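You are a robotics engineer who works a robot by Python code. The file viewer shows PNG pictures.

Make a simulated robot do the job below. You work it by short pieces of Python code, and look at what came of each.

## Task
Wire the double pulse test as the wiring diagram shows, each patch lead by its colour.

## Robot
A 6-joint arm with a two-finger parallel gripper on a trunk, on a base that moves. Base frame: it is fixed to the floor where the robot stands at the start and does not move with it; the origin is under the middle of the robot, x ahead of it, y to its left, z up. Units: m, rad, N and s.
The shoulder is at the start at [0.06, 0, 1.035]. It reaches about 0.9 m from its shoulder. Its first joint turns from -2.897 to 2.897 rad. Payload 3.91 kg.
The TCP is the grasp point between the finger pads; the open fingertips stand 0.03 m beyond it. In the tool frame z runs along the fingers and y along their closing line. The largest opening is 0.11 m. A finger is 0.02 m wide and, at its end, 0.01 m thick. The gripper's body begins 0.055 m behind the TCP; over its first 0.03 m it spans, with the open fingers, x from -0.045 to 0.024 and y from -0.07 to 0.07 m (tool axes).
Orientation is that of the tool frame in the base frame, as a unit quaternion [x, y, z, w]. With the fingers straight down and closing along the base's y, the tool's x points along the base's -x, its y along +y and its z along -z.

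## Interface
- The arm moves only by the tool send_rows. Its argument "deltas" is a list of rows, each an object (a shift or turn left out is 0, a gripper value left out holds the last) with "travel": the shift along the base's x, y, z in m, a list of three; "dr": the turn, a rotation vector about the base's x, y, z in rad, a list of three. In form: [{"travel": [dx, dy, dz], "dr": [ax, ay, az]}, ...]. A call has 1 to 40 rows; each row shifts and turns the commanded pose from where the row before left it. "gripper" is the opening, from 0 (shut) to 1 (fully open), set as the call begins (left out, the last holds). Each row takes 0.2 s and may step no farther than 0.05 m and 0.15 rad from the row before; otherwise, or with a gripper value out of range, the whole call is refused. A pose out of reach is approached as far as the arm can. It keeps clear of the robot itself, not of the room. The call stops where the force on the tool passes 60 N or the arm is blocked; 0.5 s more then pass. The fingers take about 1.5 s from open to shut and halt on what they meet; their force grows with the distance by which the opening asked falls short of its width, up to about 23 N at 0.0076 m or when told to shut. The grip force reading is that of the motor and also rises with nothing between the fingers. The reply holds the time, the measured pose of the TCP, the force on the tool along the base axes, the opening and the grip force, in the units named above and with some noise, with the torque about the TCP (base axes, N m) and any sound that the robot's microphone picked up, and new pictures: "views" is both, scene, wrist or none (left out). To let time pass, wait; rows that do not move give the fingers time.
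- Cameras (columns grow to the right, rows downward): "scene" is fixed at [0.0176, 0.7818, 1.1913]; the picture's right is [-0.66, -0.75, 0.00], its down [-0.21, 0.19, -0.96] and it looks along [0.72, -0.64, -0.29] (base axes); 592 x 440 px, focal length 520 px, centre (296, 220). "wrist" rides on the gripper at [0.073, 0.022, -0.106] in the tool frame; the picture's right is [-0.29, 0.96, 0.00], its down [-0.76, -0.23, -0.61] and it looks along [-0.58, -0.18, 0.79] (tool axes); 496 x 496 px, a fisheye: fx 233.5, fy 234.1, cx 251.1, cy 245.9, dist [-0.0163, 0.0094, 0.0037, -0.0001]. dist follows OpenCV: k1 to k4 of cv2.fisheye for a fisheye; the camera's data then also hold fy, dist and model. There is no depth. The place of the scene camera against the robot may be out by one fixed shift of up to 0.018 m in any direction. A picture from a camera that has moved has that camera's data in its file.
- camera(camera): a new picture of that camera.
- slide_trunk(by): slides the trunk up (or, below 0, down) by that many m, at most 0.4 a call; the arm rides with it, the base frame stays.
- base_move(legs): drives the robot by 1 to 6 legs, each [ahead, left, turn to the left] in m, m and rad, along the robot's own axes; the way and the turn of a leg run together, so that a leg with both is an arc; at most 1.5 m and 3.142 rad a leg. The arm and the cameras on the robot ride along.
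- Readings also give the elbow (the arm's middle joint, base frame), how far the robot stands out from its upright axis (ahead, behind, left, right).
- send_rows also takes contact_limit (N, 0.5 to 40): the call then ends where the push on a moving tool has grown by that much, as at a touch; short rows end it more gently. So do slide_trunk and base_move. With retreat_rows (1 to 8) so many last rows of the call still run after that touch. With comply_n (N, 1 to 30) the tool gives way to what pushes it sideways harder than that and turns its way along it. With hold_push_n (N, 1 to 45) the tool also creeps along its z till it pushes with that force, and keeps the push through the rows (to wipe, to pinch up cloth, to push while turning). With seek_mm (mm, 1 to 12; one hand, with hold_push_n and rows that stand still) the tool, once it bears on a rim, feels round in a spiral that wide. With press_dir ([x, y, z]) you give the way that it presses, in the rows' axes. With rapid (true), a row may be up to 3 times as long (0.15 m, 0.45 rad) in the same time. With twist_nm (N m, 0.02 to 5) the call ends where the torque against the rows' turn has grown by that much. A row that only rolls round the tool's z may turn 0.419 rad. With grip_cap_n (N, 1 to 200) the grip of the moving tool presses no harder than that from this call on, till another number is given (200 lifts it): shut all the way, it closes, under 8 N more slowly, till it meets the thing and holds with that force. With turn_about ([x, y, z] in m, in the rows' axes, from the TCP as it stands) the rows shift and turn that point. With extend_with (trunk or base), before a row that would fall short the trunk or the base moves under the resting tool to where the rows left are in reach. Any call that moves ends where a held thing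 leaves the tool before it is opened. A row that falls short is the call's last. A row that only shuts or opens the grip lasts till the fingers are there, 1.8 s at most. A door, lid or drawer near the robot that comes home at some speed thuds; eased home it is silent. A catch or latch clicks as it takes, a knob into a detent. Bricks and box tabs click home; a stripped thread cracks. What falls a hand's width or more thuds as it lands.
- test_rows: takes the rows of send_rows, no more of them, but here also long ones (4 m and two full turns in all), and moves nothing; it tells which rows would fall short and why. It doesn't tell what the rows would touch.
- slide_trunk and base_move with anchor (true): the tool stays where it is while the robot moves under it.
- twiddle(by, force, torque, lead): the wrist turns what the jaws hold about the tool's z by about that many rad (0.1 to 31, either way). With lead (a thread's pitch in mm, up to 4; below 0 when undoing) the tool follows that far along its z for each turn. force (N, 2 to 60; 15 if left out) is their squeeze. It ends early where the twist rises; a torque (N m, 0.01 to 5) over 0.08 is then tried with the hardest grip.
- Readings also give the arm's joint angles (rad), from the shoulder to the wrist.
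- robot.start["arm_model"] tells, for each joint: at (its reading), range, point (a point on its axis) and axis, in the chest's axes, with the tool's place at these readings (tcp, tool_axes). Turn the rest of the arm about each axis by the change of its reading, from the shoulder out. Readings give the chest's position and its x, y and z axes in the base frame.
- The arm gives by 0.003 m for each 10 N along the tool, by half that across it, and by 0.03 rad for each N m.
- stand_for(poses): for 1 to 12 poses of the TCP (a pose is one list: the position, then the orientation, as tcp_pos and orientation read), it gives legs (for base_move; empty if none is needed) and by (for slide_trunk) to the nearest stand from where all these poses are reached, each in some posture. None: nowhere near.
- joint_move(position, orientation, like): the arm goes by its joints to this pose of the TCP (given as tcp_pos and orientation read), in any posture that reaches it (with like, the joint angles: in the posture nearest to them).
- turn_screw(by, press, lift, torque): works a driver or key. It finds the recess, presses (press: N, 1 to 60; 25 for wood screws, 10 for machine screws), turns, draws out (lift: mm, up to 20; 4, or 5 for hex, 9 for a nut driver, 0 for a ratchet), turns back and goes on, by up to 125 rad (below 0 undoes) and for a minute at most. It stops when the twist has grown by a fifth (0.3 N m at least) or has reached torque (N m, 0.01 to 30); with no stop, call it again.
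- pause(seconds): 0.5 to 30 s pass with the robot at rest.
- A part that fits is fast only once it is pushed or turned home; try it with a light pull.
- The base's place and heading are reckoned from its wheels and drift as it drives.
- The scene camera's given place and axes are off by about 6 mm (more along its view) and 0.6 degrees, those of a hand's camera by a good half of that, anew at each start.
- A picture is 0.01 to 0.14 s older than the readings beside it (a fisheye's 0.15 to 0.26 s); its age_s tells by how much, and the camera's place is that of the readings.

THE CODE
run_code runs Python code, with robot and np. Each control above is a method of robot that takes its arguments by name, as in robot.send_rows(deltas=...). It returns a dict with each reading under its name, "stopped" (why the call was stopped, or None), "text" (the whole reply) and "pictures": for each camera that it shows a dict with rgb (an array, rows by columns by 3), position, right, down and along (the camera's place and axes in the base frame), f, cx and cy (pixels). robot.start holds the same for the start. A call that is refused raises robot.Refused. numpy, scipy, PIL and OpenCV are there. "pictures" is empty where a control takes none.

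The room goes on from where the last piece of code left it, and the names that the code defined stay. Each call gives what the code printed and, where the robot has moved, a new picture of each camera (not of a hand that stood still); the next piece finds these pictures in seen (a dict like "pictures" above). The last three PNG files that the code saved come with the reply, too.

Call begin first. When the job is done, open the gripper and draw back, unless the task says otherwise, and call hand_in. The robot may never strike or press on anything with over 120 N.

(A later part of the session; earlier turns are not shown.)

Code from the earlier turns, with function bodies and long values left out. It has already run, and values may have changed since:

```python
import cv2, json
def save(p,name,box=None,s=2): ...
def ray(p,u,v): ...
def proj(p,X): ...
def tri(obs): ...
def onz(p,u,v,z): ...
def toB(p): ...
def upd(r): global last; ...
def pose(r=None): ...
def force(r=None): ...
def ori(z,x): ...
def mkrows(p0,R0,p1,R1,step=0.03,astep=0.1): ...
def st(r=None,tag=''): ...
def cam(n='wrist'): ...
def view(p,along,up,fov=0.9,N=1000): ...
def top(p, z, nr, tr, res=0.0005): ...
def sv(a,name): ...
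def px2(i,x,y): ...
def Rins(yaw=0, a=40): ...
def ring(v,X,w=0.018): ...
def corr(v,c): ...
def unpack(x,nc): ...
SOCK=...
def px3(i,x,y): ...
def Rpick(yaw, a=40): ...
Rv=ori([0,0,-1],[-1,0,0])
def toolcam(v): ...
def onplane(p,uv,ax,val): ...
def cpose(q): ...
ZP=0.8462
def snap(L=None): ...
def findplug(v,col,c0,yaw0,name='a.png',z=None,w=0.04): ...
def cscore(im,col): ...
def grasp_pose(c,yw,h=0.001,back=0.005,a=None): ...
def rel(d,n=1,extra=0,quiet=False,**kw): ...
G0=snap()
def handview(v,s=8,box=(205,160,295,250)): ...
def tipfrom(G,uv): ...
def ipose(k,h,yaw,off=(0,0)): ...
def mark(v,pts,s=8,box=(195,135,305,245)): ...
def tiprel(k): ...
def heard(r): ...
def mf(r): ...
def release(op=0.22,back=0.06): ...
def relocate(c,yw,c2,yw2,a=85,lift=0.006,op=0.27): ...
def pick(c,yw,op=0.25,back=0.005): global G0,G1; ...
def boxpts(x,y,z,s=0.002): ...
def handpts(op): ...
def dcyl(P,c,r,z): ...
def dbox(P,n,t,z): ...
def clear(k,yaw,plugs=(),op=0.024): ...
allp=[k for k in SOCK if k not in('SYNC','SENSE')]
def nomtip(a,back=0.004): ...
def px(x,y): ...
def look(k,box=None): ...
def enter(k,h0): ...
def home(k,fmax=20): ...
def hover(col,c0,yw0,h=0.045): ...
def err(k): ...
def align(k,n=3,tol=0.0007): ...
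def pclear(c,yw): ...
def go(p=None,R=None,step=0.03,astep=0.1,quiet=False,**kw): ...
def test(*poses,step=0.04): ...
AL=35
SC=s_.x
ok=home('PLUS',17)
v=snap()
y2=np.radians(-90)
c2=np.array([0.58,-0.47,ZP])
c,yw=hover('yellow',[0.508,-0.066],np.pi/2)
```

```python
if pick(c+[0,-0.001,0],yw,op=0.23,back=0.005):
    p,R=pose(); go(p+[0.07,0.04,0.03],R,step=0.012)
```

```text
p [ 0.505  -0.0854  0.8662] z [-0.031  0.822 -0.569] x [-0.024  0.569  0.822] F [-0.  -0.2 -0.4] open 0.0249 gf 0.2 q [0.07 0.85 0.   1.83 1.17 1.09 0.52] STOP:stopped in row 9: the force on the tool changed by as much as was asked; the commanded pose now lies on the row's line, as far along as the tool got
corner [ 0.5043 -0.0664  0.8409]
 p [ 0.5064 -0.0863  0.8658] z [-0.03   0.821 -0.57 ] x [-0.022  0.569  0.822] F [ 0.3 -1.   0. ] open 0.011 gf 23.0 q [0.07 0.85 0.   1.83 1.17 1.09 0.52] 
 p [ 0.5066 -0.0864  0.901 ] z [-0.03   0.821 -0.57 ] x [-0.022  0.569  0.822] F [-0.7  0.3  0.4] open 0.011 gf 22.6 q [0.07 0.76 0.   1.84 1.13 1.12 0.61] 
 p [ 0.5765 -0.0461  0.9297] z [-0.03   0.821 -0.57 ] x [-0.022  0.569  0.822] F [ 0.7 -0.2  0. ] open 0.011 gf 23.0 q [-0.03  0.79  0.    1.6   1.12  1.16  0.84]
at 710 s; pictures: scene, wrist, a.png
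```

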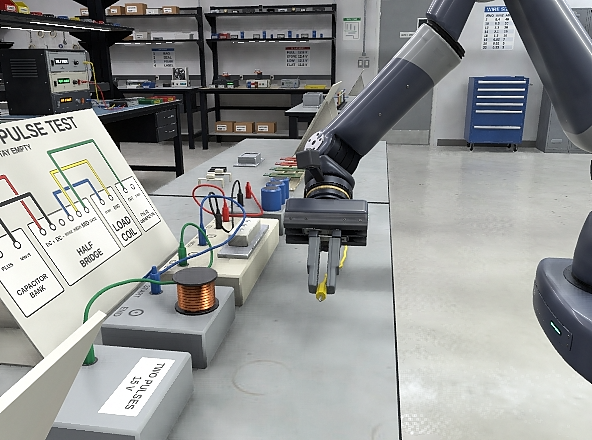

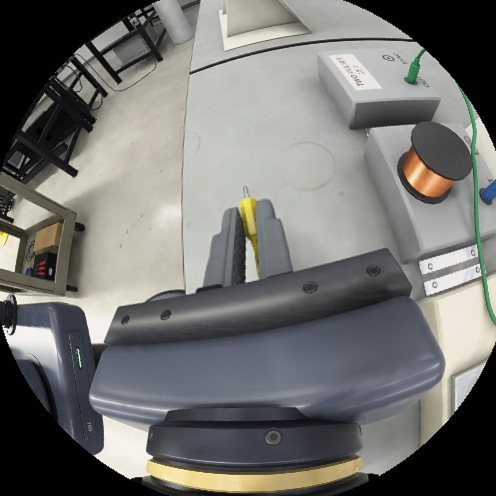

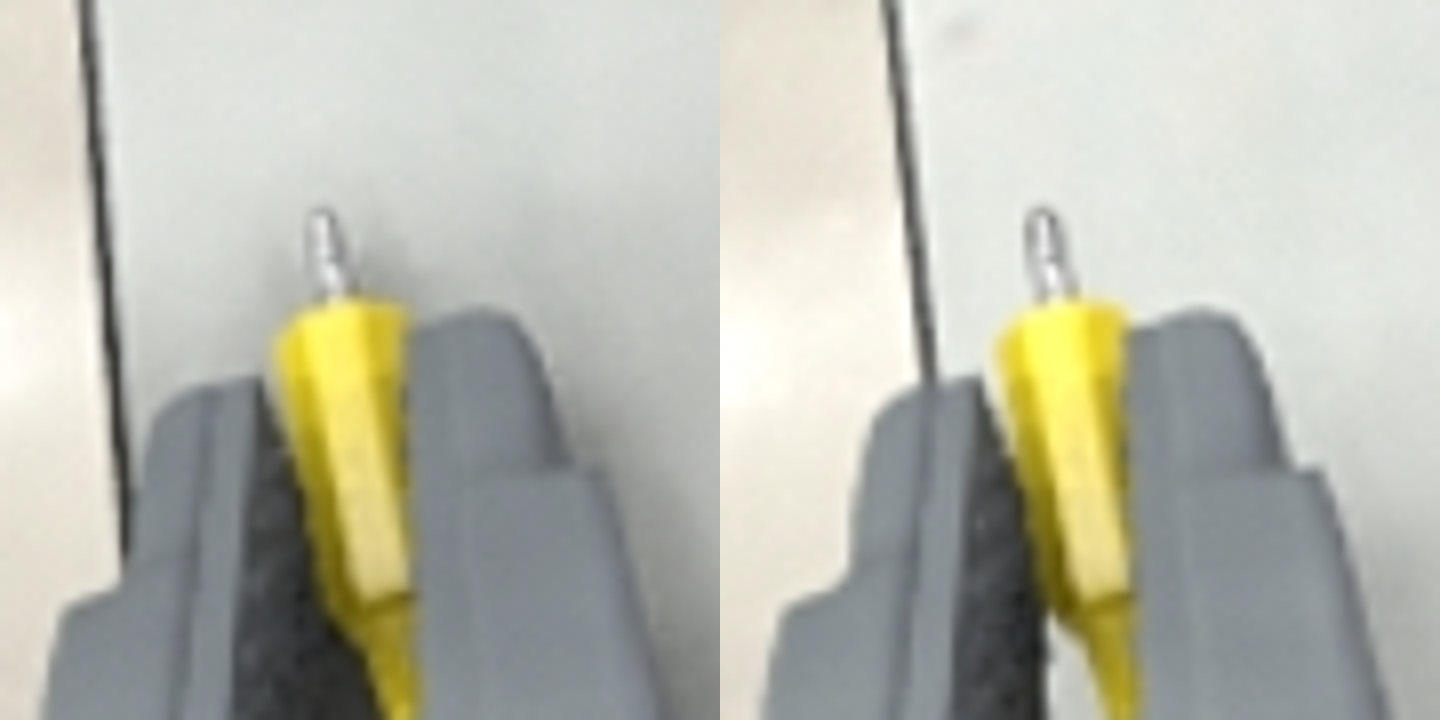

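```python
TIP,upv=tipfrom(G0,px(320,205)); print(TIP,upv,nomtip(35,0.005))
p,R=pose()
go([0.60,-0.15,0.98],R,step=0.02)
go([0.66,-0.18,1.01],Rins(0.0,AL),step=0.02)
go(*ipose('MID',0.065,0.0),step=0.012)
go(*ipose('MID',0.018,0.0),step=0.006)
h=align('MID'); look('MID');
```

```text
[ 0.0137 -0.0002  0.0533] [ 0.8221  0.0022 -0.5694] [0.0138 0.     0.0536]
 p [ 0.5995 -0.1508  0.9813] z [-0.03   0.821 -0.57 ] x [-0.022  0.569  0.822] F [ 0.8  0.1 -0.5] open 0.011 gf 23.2 q [0.19 0.75 0.   1.46 0.95 1.39 0.92] 
 p [ 0.6608 -0.1785  1.0112] z [ 0.579 -0.008 -0.815] x [-0.815 -0.006 -0.579] F [ 0.  -0.1  0.1] open 0.011 gf 23.0 q [-0.12  0.45  0.    1.65 -0.17  0.43  0.24] 
 p [ 0.7791 -0.182   1.0068] z [ 0.572  0.005 -0.82 ] x [-0.82   0.008 -0.572] F [-0.9 -0.7  0.5] open 0.011 gf 23.5 q [-0.09  0.74  0.    1.2  -0.07  0.6   0.12] 
 p [ 0.7806 -0.1822  0.959 ] z [ 0.571  0.002 -0.821] x [-0.821 -0.006 -0.571] F [0.3 0.  0.1] open 0.011 gf 22.9 q [-0.09  0.81  0.    1.24 -0.09  0.49  0.13] 
err [-0.0006 -0.0004  0.    ] h 0.0177 ringscore 0.88
tip-socket [0.001  0.0001 0.0177]
ring 0.8850678 [ 0.0008 -0.0004  0.    ]
at 723 s; pictures: scene, wrist, a.png
```

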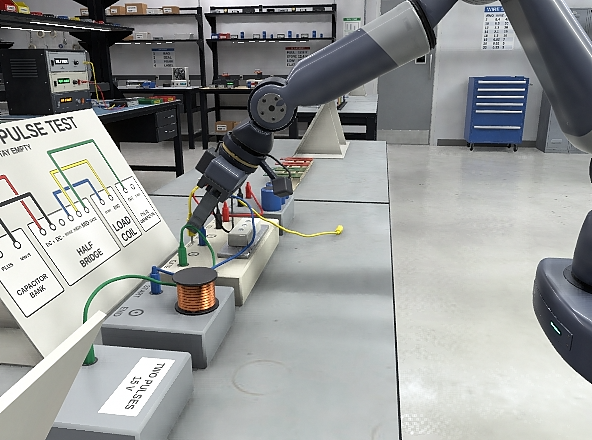

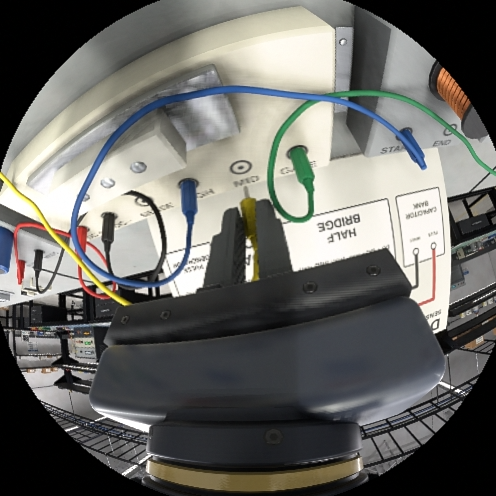

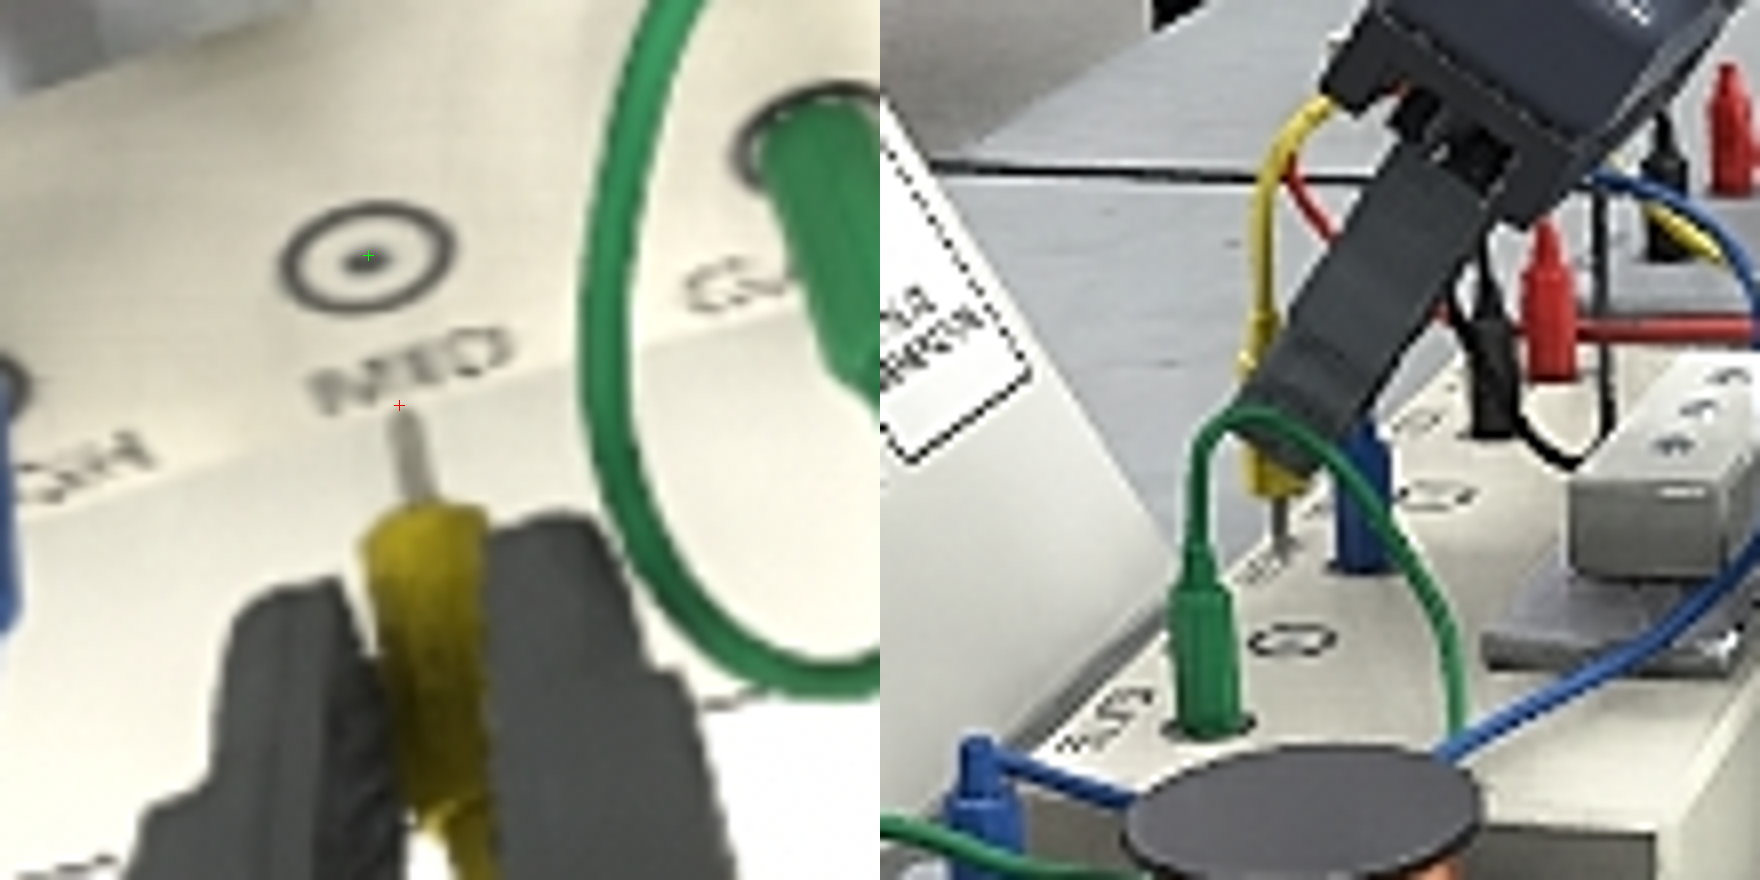

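```python
rel([-0.0003,-0.0003,0],1,quiet=True)
enter('MID',h)
if tiprel('MID')[2]<-0.0035: ok=home('MID',17)
look('MID');
```

```text
[0.0002 0.0005 0.0038]
[-0.0004 -0.0003  0.0008] [-1.  -0.5  0.6] []
[ 0.0007  0.0003 -0.001 ] [ 0.2 -0.  -0.7] []
[ 0.0002  0.0004 -0.0038] [0.4 0.5 0.4] []
[ 0.0005 -0.0001 -0.0043] [ 0.9 -0.5  2. ] []
[ 0.0005  0.0015 -0.0061] [ 0.3 -1.3  4.4] []
[-0.0003 -0.0001 -0.0074] [ 0.2 -1.1  3.5] []
[-0.0003 -0.     -0.0078] [ 0.3 -0.6  3.9] []
[-0.0003 -0.0004 -0.0088] [-0.2 -1.2  5.4] []
[-0.0004 -0.0004 -0.0093] [ 0.2 -1.6  6.9] []
[ 0.0006 -0.0002 -0.0094] [ 0.  -1.1  8.8] []
[ 0.0006 -0.0002 -0.0095] [ 0.1 -1.   9. ] []
[-0.0001 -0.0002 -0.0102] [-0.5 -1.5 10.4] []
[-0.0001 -0.0002 -0.0106] [-0.9 -1.1 12. ] []
[ 0.0002  0.0011 -0.0139] [-0.5 -1.3  9.6] ['heard: snap']
[ 0.0003  0.0008 -0.0152] [-0.6 -1.4  9.3] []
[ 0.0003  0.0008 -0.0153] [-1.  -0.6 10.8] []
[ 0.0003  0.0008 -0.0153] [-3.3 -1.3 14.5] []
pull [ 0.0002  0.0007 -0.0153] [-0.  -0.8 -2.3] []
tip-socket [ 0.0001  0.0001 -0.015 ]
ring 0.5386335 [0.0002 0.0004 0.    ]
at 744 s; pictures: scene, wrist, a.png
```

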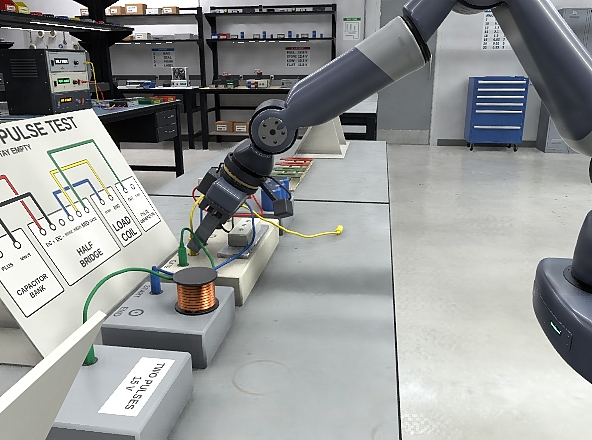

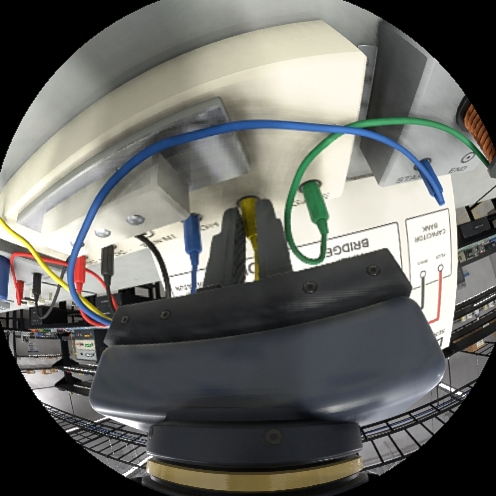

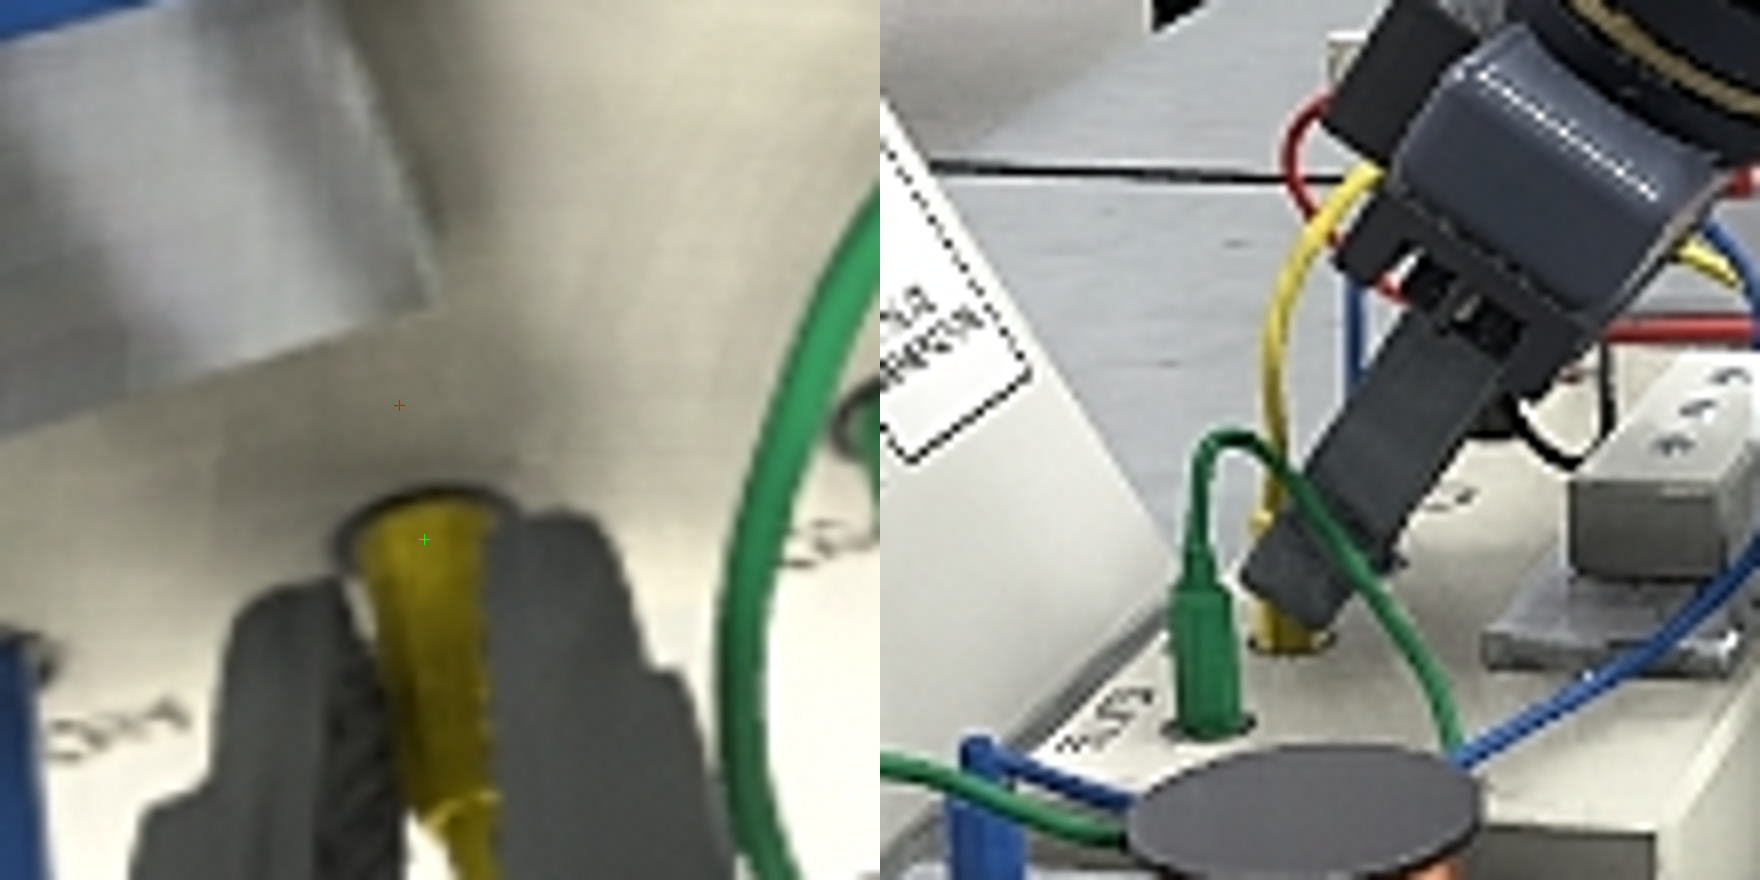

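```python
release(0.2,0.055)
rel([-0.06,0.012,0.02],7,contact_limit=2.5)
save(cam('scene'),'b.png',(80,120,400,350),4.5)
```

```text
p [ 0.748  -0.1811  0.9726] z [ 0.569  0.    -0.822] x [-0.822 -0.004 -0.569] F [ 0.5  0.3 -0.6] open 0.022 gf 0.0 q [-0.1   0.71  0.    1.36 -0.1   0.46  0.15] 
 p [ 0.6879 -0.1701  0.9928] z [ 0.569  0.001 -0.822] x [-0.822 -0.006 -0.569] F [-0.4 -0.2 -0.2] open 0.022 gf 0.1 q [-0.13  0.55  0.    1.56 -0.16  0.43  0.24]
at 750 s; pictures: scene, wrist, b.png
```

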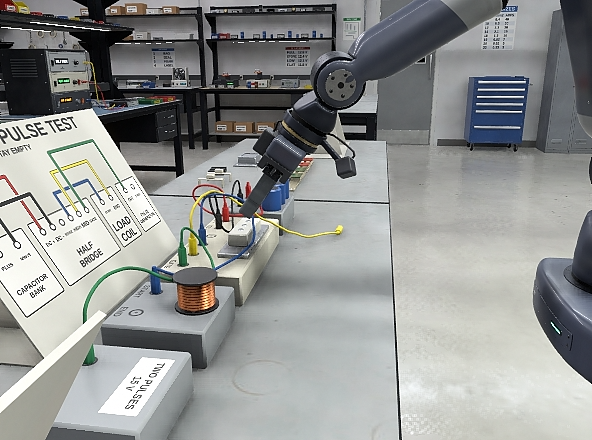

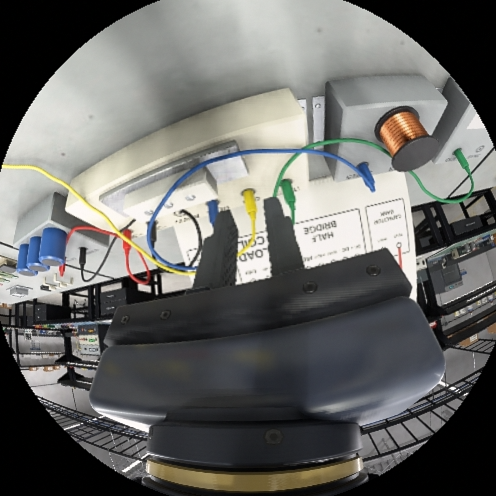

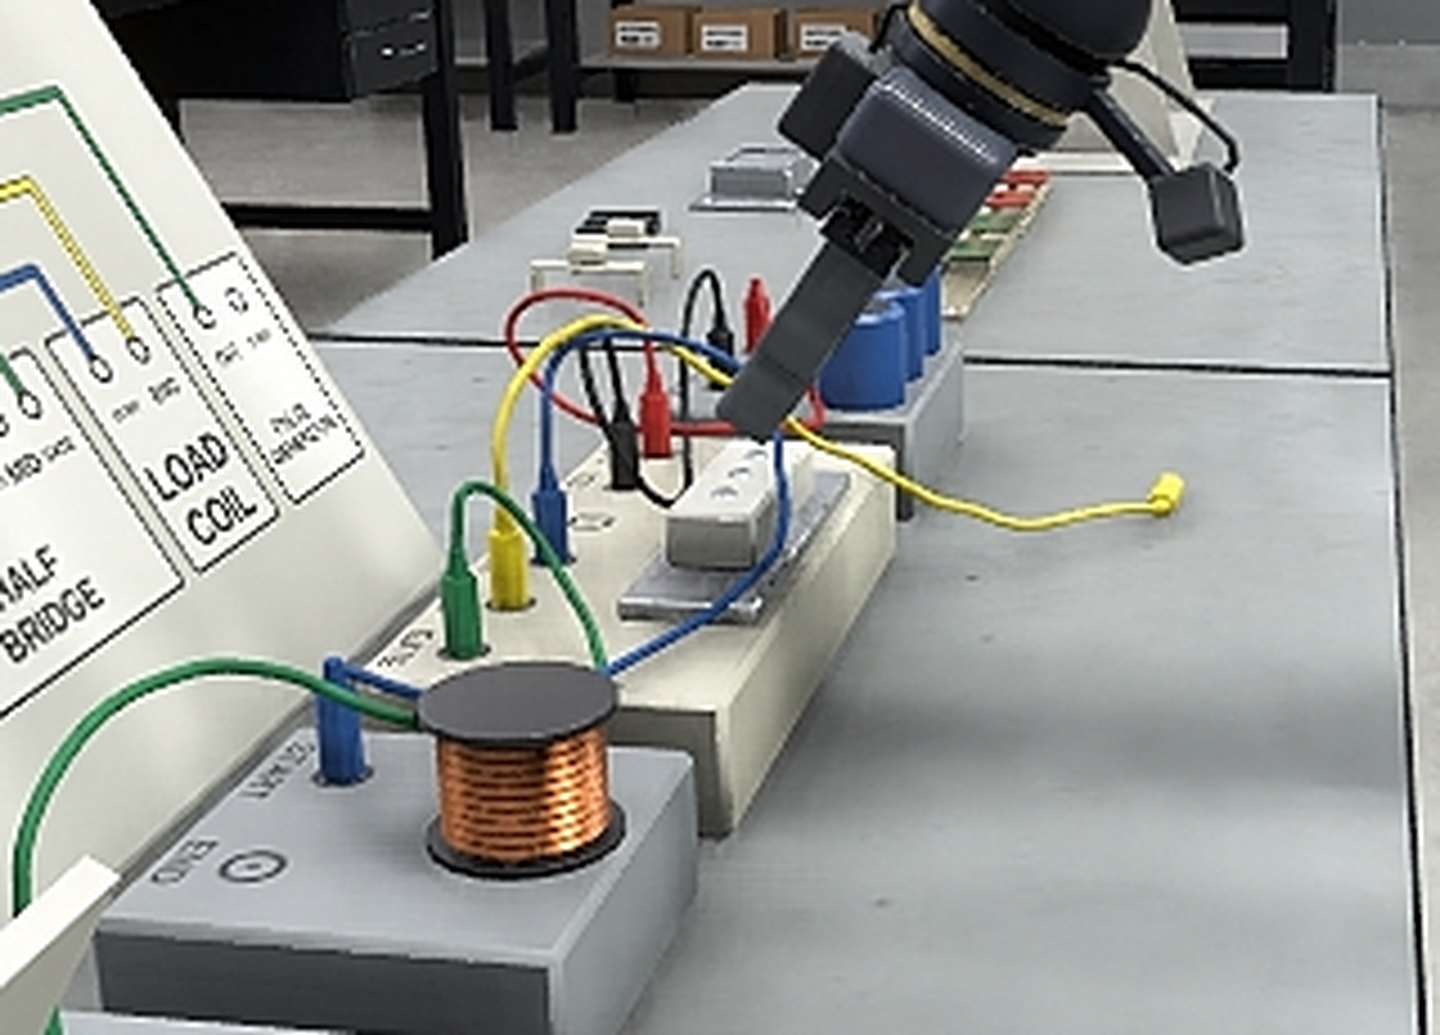

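```python
rel([-0.03,0,0.05],3)
go([0.76,0.02,1.05],ori([0.3,0,-1],[-1,0,0])); va=snap()
go([0.66,0.0,1.03],ori([0.7,0,-1],[-1,0,0])); vb=snap()
from scipy.ndimage import map_coordinates
def trace(col,views,ts,nr=(0.72,0.84),zr=(0.892,1.0)):
    ms=[cv2.GaussianBlur(cscore(v['rgb'],col),(0,0),0.8) for v in views]
    N,Z=np.meshgrid(np.arange(*nr,0.0005),np.arange(*zr,0.0005))
    for t_ in ts:
        X=np.stack([N,np.full_like(N,t_),Z],-1); s=1
        for v,m in zip(views,ms):
            uv=proj(v,X); s=s*map_coordinates(m,[uv[...,1],uv[...,0]],order=1)
        i=np.unravel_index(s.argmax(),s.shape); print(round(t_,3),X[i][[0,2]],round(float(s.max()),2))
trace('green',[va,vb],np.arange(0.10,-0.05,-0.015))
sv(top(va,0.892,(0.68,0.9),(-0.2,0.2),0.0003),'a.png')
```

```text
p [ 0.6587 -0.1692  1.0428] z [ 0.569  0.    -0.822] x [-0.822 -0.004 -0.569] F [ 0.6 -0.  -0.3] open 0.022 gf 0.1 q [-0.14  0.4   0.    1.6  -0.14  0.54  0.22] 
 p [0.7595 0.0195 1.0481] z [ 0.286 -0.005 -0.958] x [-0.958 -0.003 -0.286] F [0.2 0.2 0.1] open 0.022 gf 0.1 q [-0.42  0.95  0.    0.61 -0.12  1.32  0.42] 
 p [ 0.6595 -0.0007  1.0323] z [ 0.577  0.005 -0.817] x [-0.817  0.001 -0.577] F [-0.6 -0.4 -0.3] open 0.022 gf 0.1 q [-0.51  0.55  0.    1.43 -0.46  0.65  0.79] 
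0.1 [0.7495 0.9775] 0.87
0.085 [0.799 0.964] 0.83
0.07 [0.7965 0.964 ] 0.81
0.055 [0.7935 0.9615] 0.68
0.04 [0.789 0.958] 0.74
0.025 [0.782  0.9505] 0.66
0.01 [0.7675 0.937 ] 0.71
-0.005 [0.7775 0.9185] 0.0
-0.02 [0.72  0.892] 0.0
-0.035 [0.7315 0.918 ] 0.0
-0.05 [0.7395 0.8995] 0.75
at 756 s; pictures: scene, wrist, a.png
```

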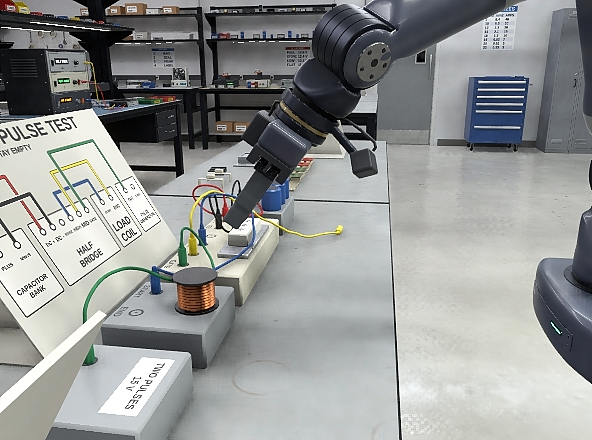

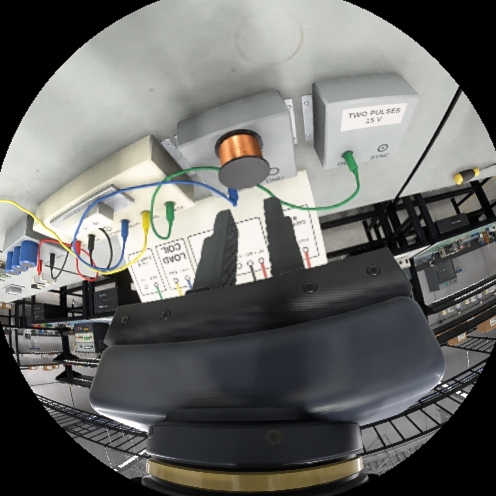

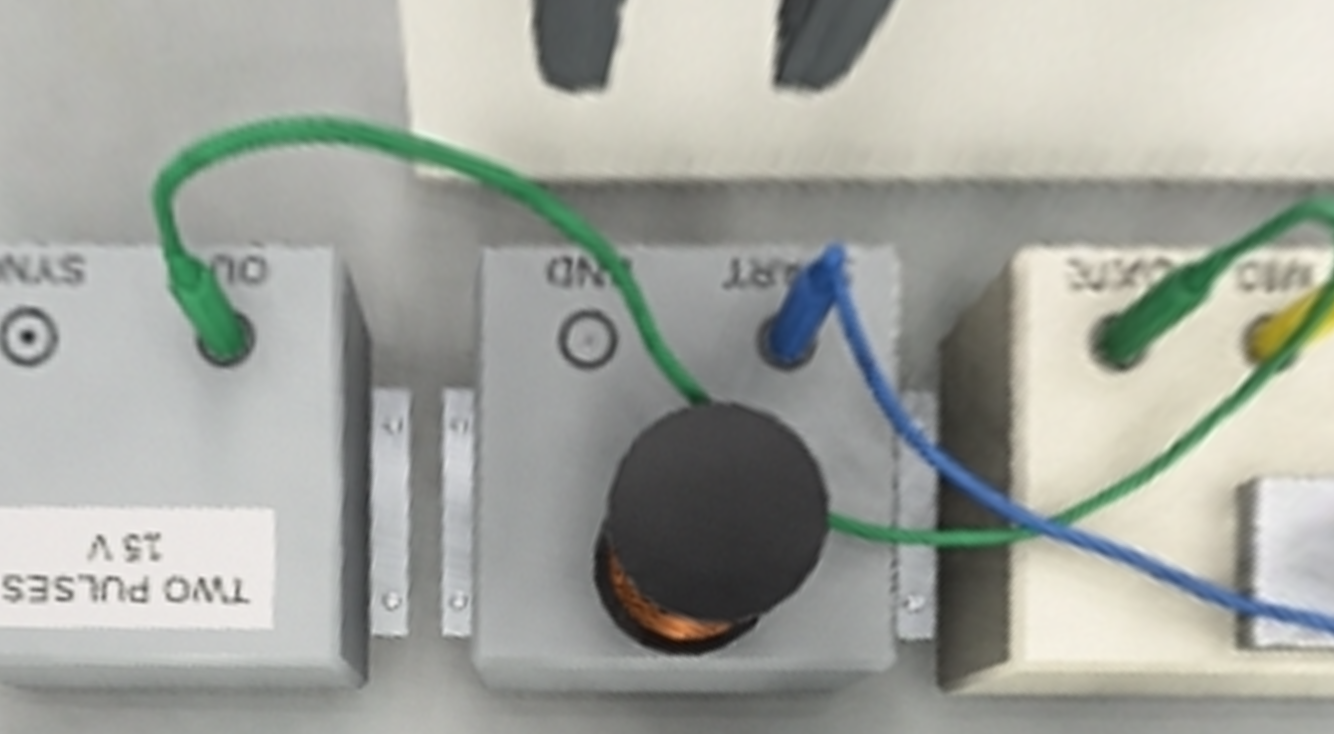

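```python
go([0.60,-0.2,1.06],Rv)
go([0.59,-0.40,1.02],Rpick(-np.pi/2,70),gripper=0.3)
v=snap(); sv(top(v,0.846,(0.46,0.76),(-0.62,-0.28),0.0003),'a.png')
c,yw=findplug(v,'yellow',[0.58,-0.46],np.radians(-100),'b.png'); print(pclear(c,yw))
```

```text
p [ 0.601  -0.2002  1.0592] z [ 0.004  0.001 -1.   ] x [-1.    -0.001 -0.004] F [-0.3 -0.1  0. ] open 0.022 gf 0.0 q [-0.06  0.48  0.    1.32  0.    1.34  0.04] 
 p [ 0.5895 -0.3999  1.0196] z [-0.003 -0.344 -0.939] x [ 0.001 -0.939  0.344] F [-0.2  0.   0.5] open 0.0334 gf 0.1 q [ 0.22  0.54  0.    1.4  -0.38  1.15 -1.66] 
yellow centre [ 0.5853 -0.4728] yaw deg -96.5 cost 122.6
hb:40
at 763 s; pictures: scene, wrist, a.png, b.png
```

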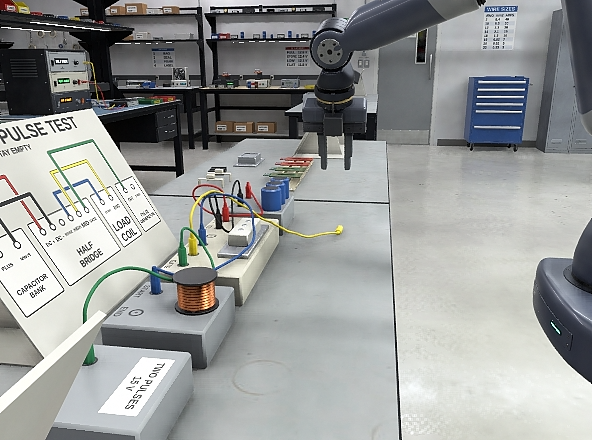

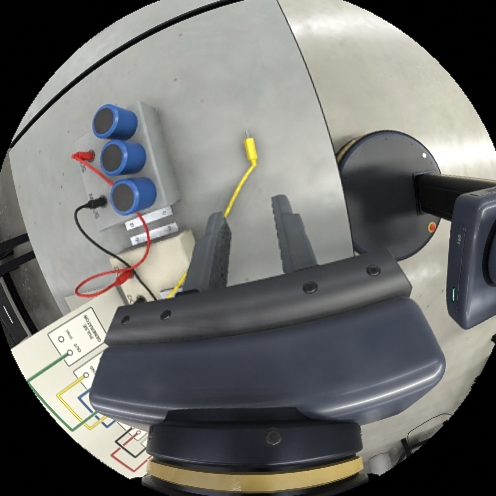

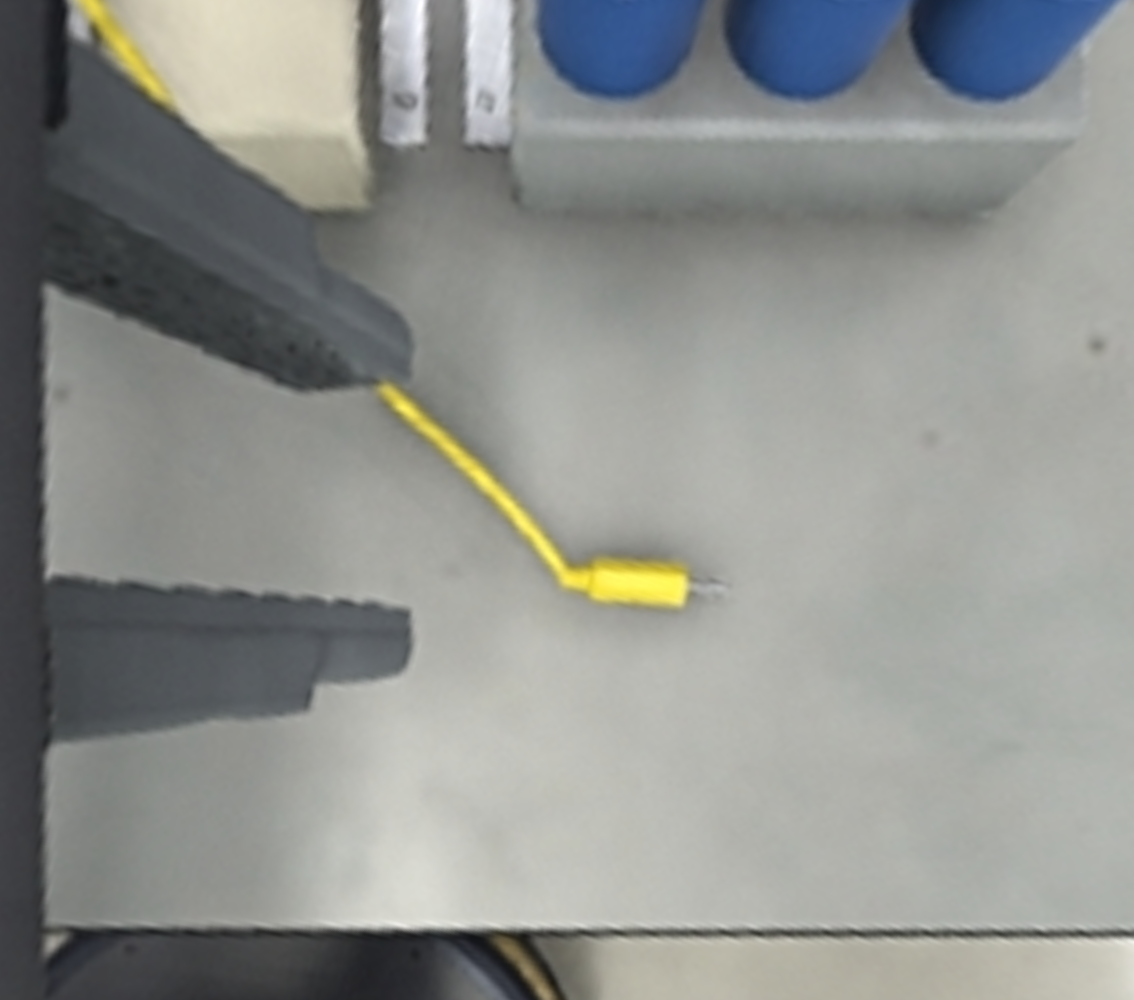

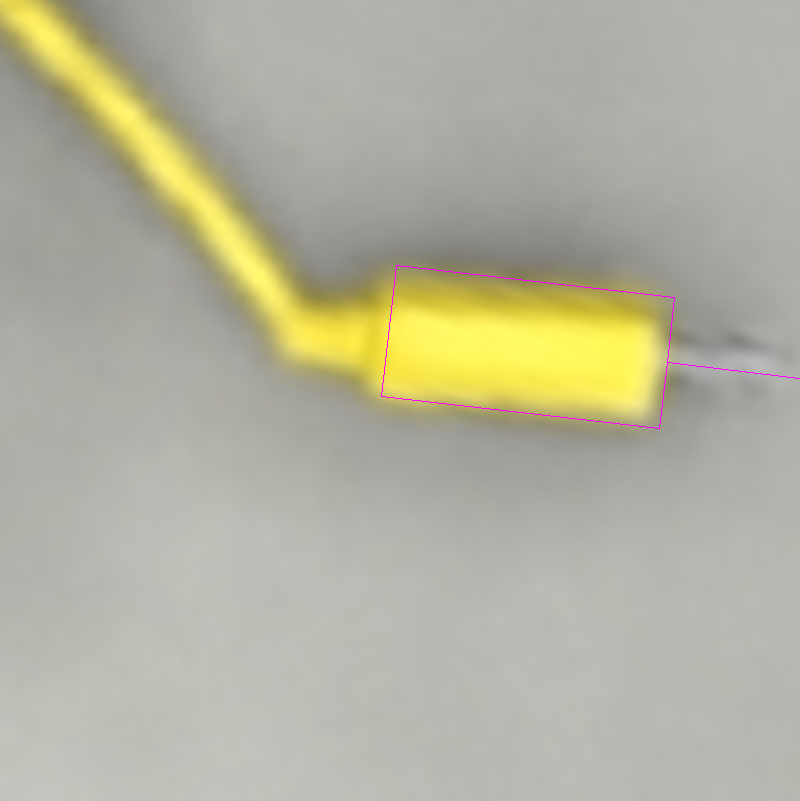

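```python
c,yw=hover('yellow',c,yw)
d=np.array([np.cos(yw),np.sin(yw),0])
pick(c-d*0.001,yw,op=0.24,back=0.005)
```

```text
p [ 0.5887 -0.4518  0.9096] z [-0.093 -0.815 -0.572] x [-0.062 -0.568  0.82 ] F [-0.4  0.6 -0.5] open 0.0334 gf 0.0 q [ 0.12  0.88  0.    1.49 -1.13  1.13 -0.87] 
yellow centre [ 0.5854 -0.4753] yaw deg -95.0 cost 118.2
 p [ 0.5879 -0.4499  0.8662] z [-0.069 -0.818 -0.572] x [-0.051 -0.569  0.821] F [-0.5  0.4  0.1] open 0.0259 gf 0.1 q [ 0.12  0.97  0.    1.5  -1.19  1.08 -0.78] STOP:stopped in row 11: the force on the tool changed by as much as was asked; the commanded pose now lies on the row's line, as far along as the tool got
corner [ 0.5863 -0.4687  0.8408]
 p [ 0.5865 -0.4507  0.8652] z [-0.066 -0.817 -0.573] x [-0.05 -0.57  0.82] F [-0.  -0.2  0.9] open 0.0109 gf 22.8 q [ 0.12  0.97  0.    1.5  -1.2   1.08 -0.78] 
 p [ 0.5874 -0.4512  0.9023] z [-0.066 -0.817 -0.573] x [-0.05 -0.57  0.82] F [-0.2  0.2  0.1] open 0.0109 gf 23.6 q [ 0.12  0.89  0.    1.51 -1.16  1.1  -0.85]
at 776 s; pictures: scene, wrist, b.png, a.png
```

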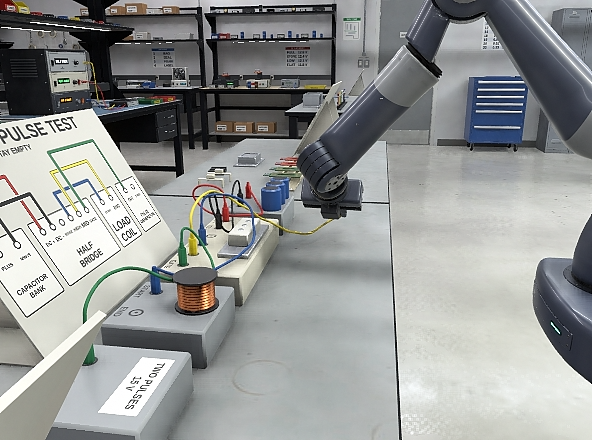

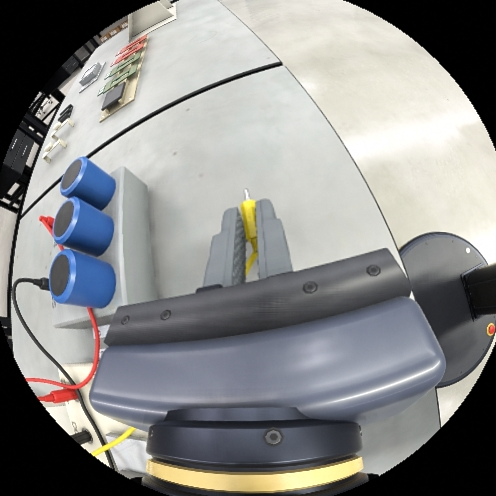

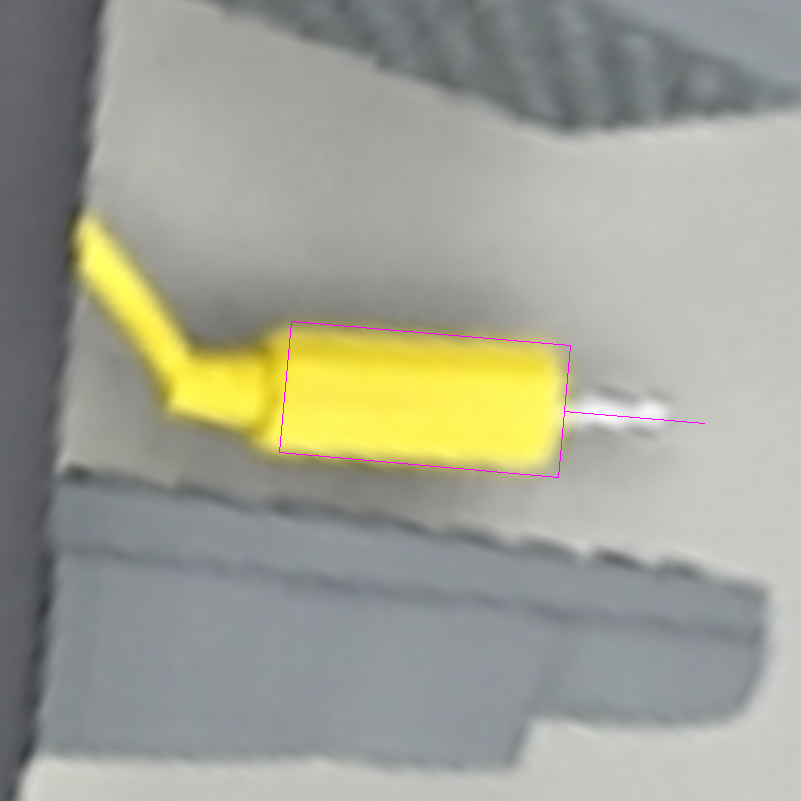

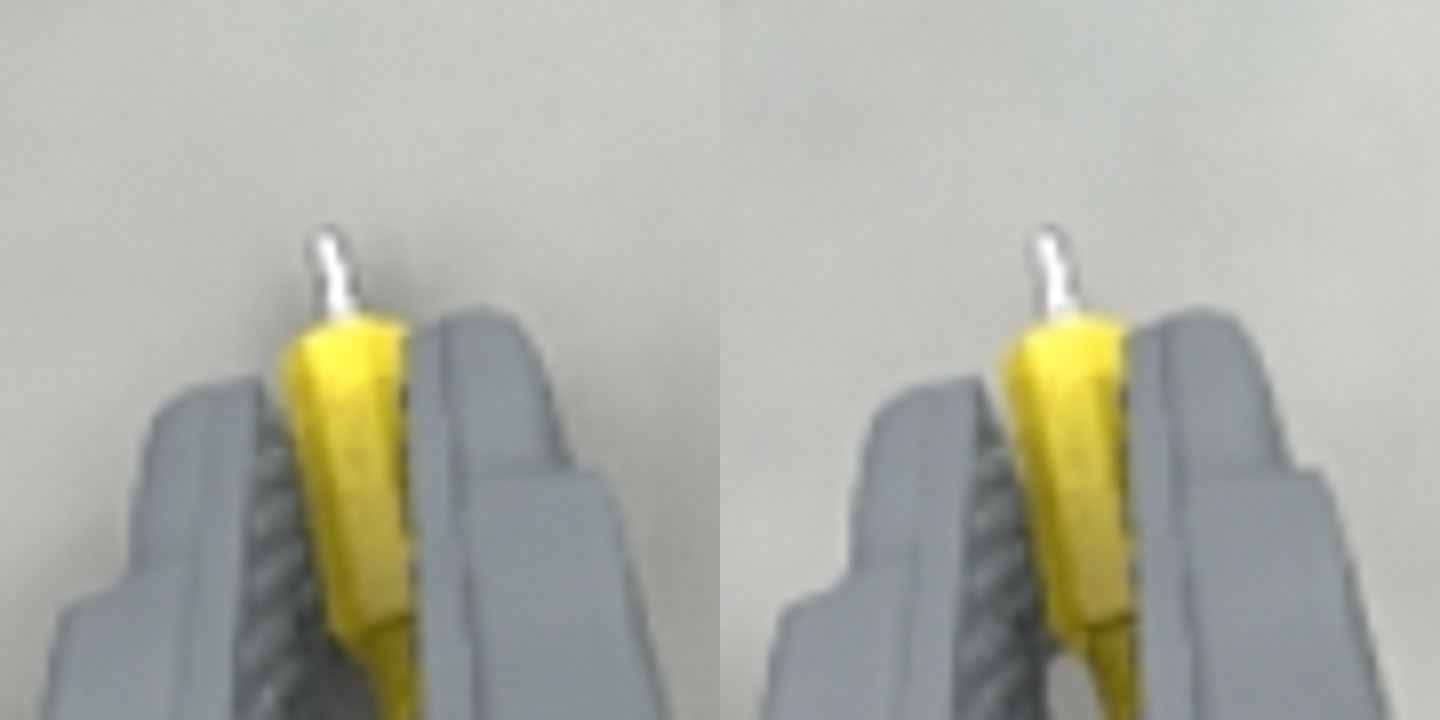

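```python
TIP,upv=tipfrom(G0,px(324,225)); print(TIP,upv,nomtip(35,0.005),[clear('END',y,allp,0.022) for y in (-0.6,-0.7,-0.8,-0.9)])
p,R=pose()
go([0.60,-0.38,1.0],R,step=0.02)
go([0.63,-0.24,1.06],Rins(0.3,AL),step=0.02)
go([0.72,-0.11,1.08],Rins(-0.3,AL),step=0.015)
hd=np.array([np.cos(-0.75),np.sin(-0.75)])
test(ipose('END',0.10,-0.75,hd*0.008),ipose('END',-0.016,-0.75))
go(*ipose('END',0.10,-0.75,hd*0.008),step=0.012)
look('END');
```

```text
[ 0.0122 -0.0002  0.0517] [ 0.8199 -0.0028 -0.5725] [0.0138 0.     0.0536] ['coil:9', 'coil:13', 'coil:16', 'coil:18']
 p [ 0.6008 -0.3796  0.9979] z [-0.066 -0.817 -0.573] x [-0.05 -0.57  0.82] F [-0.2  0.4  0. ] open 0.0109 gf 23.3 q [-0.04  0.72  0.    1.45 -1.    1.32 -1.01] 
 p [ 0.629 -0.239  1.062] z [ 0.54   0.167 -0.825] x [-0.79  -0.238 -0.565] F [ 0.  -0.4  0.5] open 0.0109 gf 23.3 q [ 0.12  0.32  0.    1.65  0.41  0.65 -0.69] 
 p [ 0.7198 -0.1113  1.0784] z [ 0.556 -0.172 -0.813] x [-0.778  0.236 -0.582] F [-0.6 -0.3 -1.1] open 0.0109 gf 23.5 q [-0.32  0.57  0.    1.24 -0.46  0.84  0.82] 
8 every row is in reach
 p [0.7928 0.033  1.0405] z [ 0.416 -0.394 -0.82 ] x [-0.601  0.557 -0.573] F [-0.6  0.4 -0.5] open 0.0109 gf 22.2 q [-0.55  1.17  0.    0.29 -0.58  1.5   1.27] 
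tip-socket [ 0.0074 -0.0044  0.1002]
ring 0.8307364 [-0.0006  0.0008  0.    ]
at 790 s; pictures: scene, wrist, a.png
```

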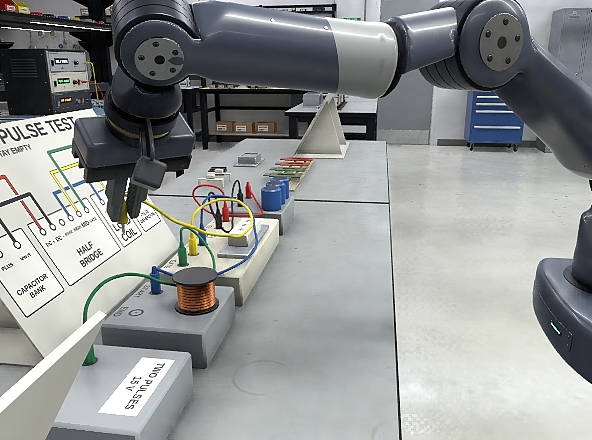

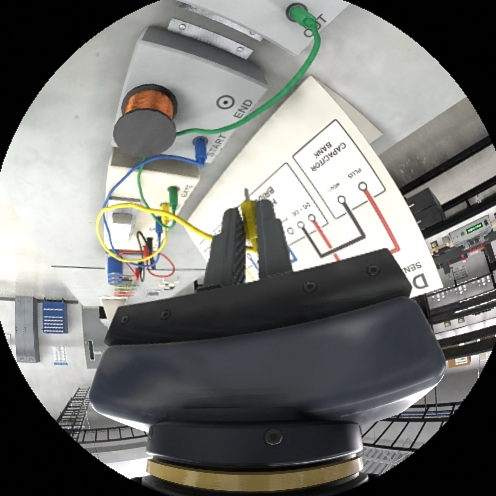

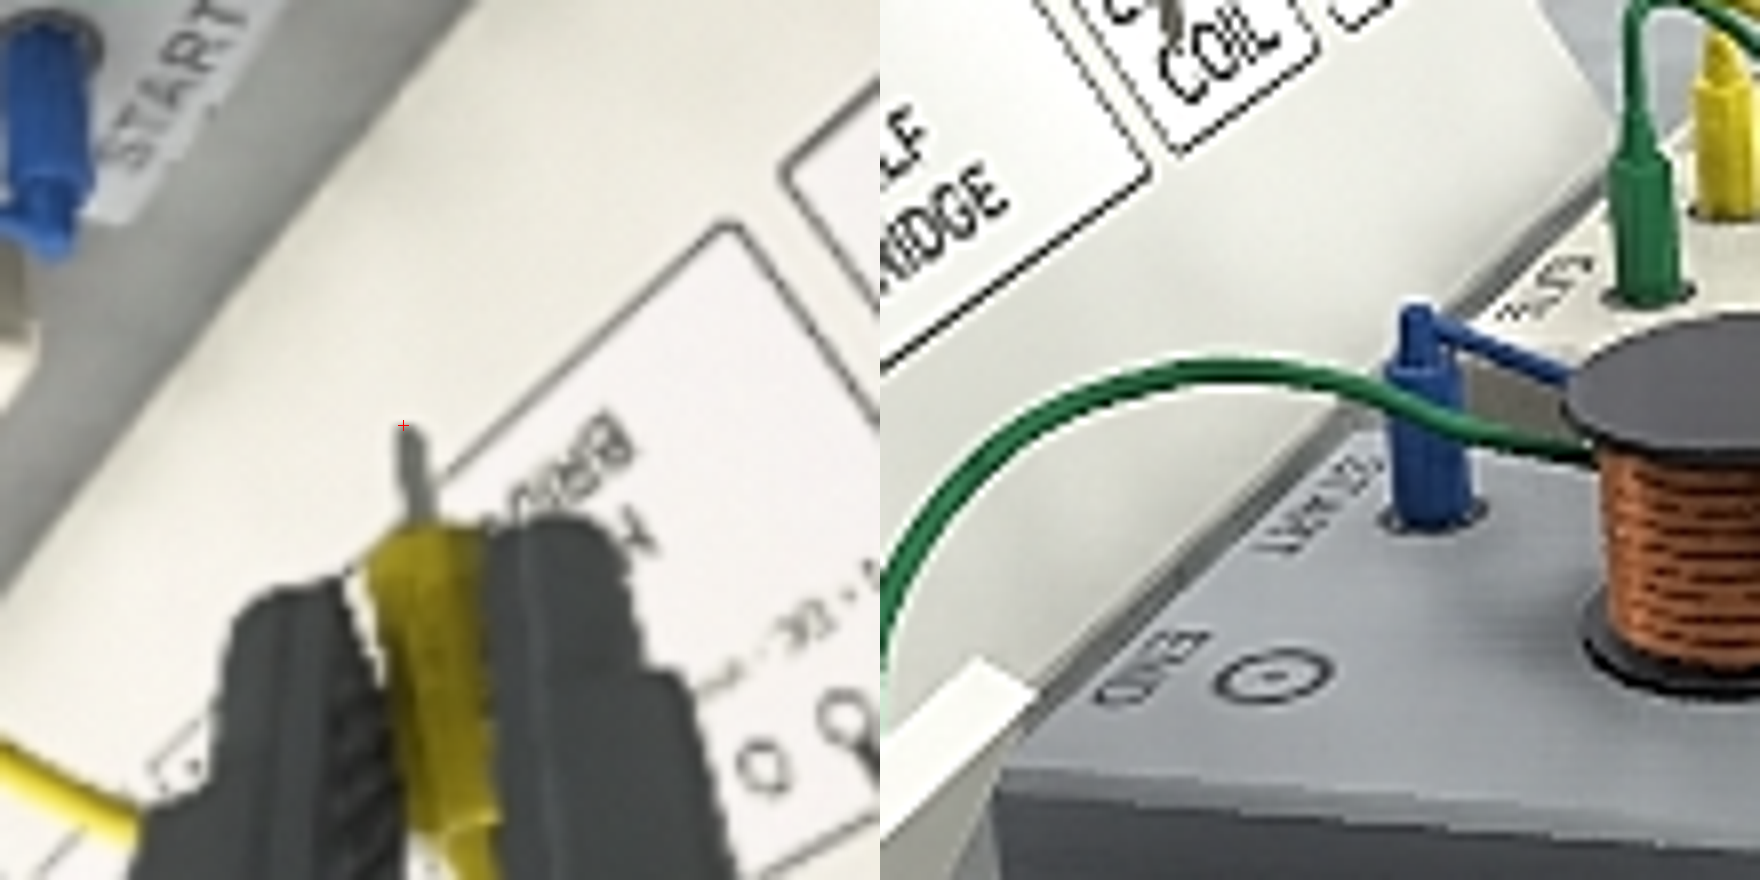

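```python
va=snap(); sa=corr(cam('scene'),SC)
trace('green',[va,sa],np.arange(0.075,-0.005,-0.01),nr=(0.74,0.84),zr=(0.9,0.99))
print(proj(sa,SOCK['END']),ring(sa,SOCK['END'],0.016)[0])
```

```text
0.075 [0.8365 0.905 ] 0.96
0.065 [0.797 0.956] 0.91
0.055 [0.7935 0.9545] 0.9
0.045 [0.7925 0.9505] 0.94
0.035 [0.79   0.9465] 0.93
0.025 [0.787 0.941] 0.89
0.015 [0.7805 0.9335] 0.91
0.005 [0.7715 0.924 ] 0.86
[135.7587 312.0753] [135.6873 312.1493]
at 790 s; pictures: scene, wrist
```

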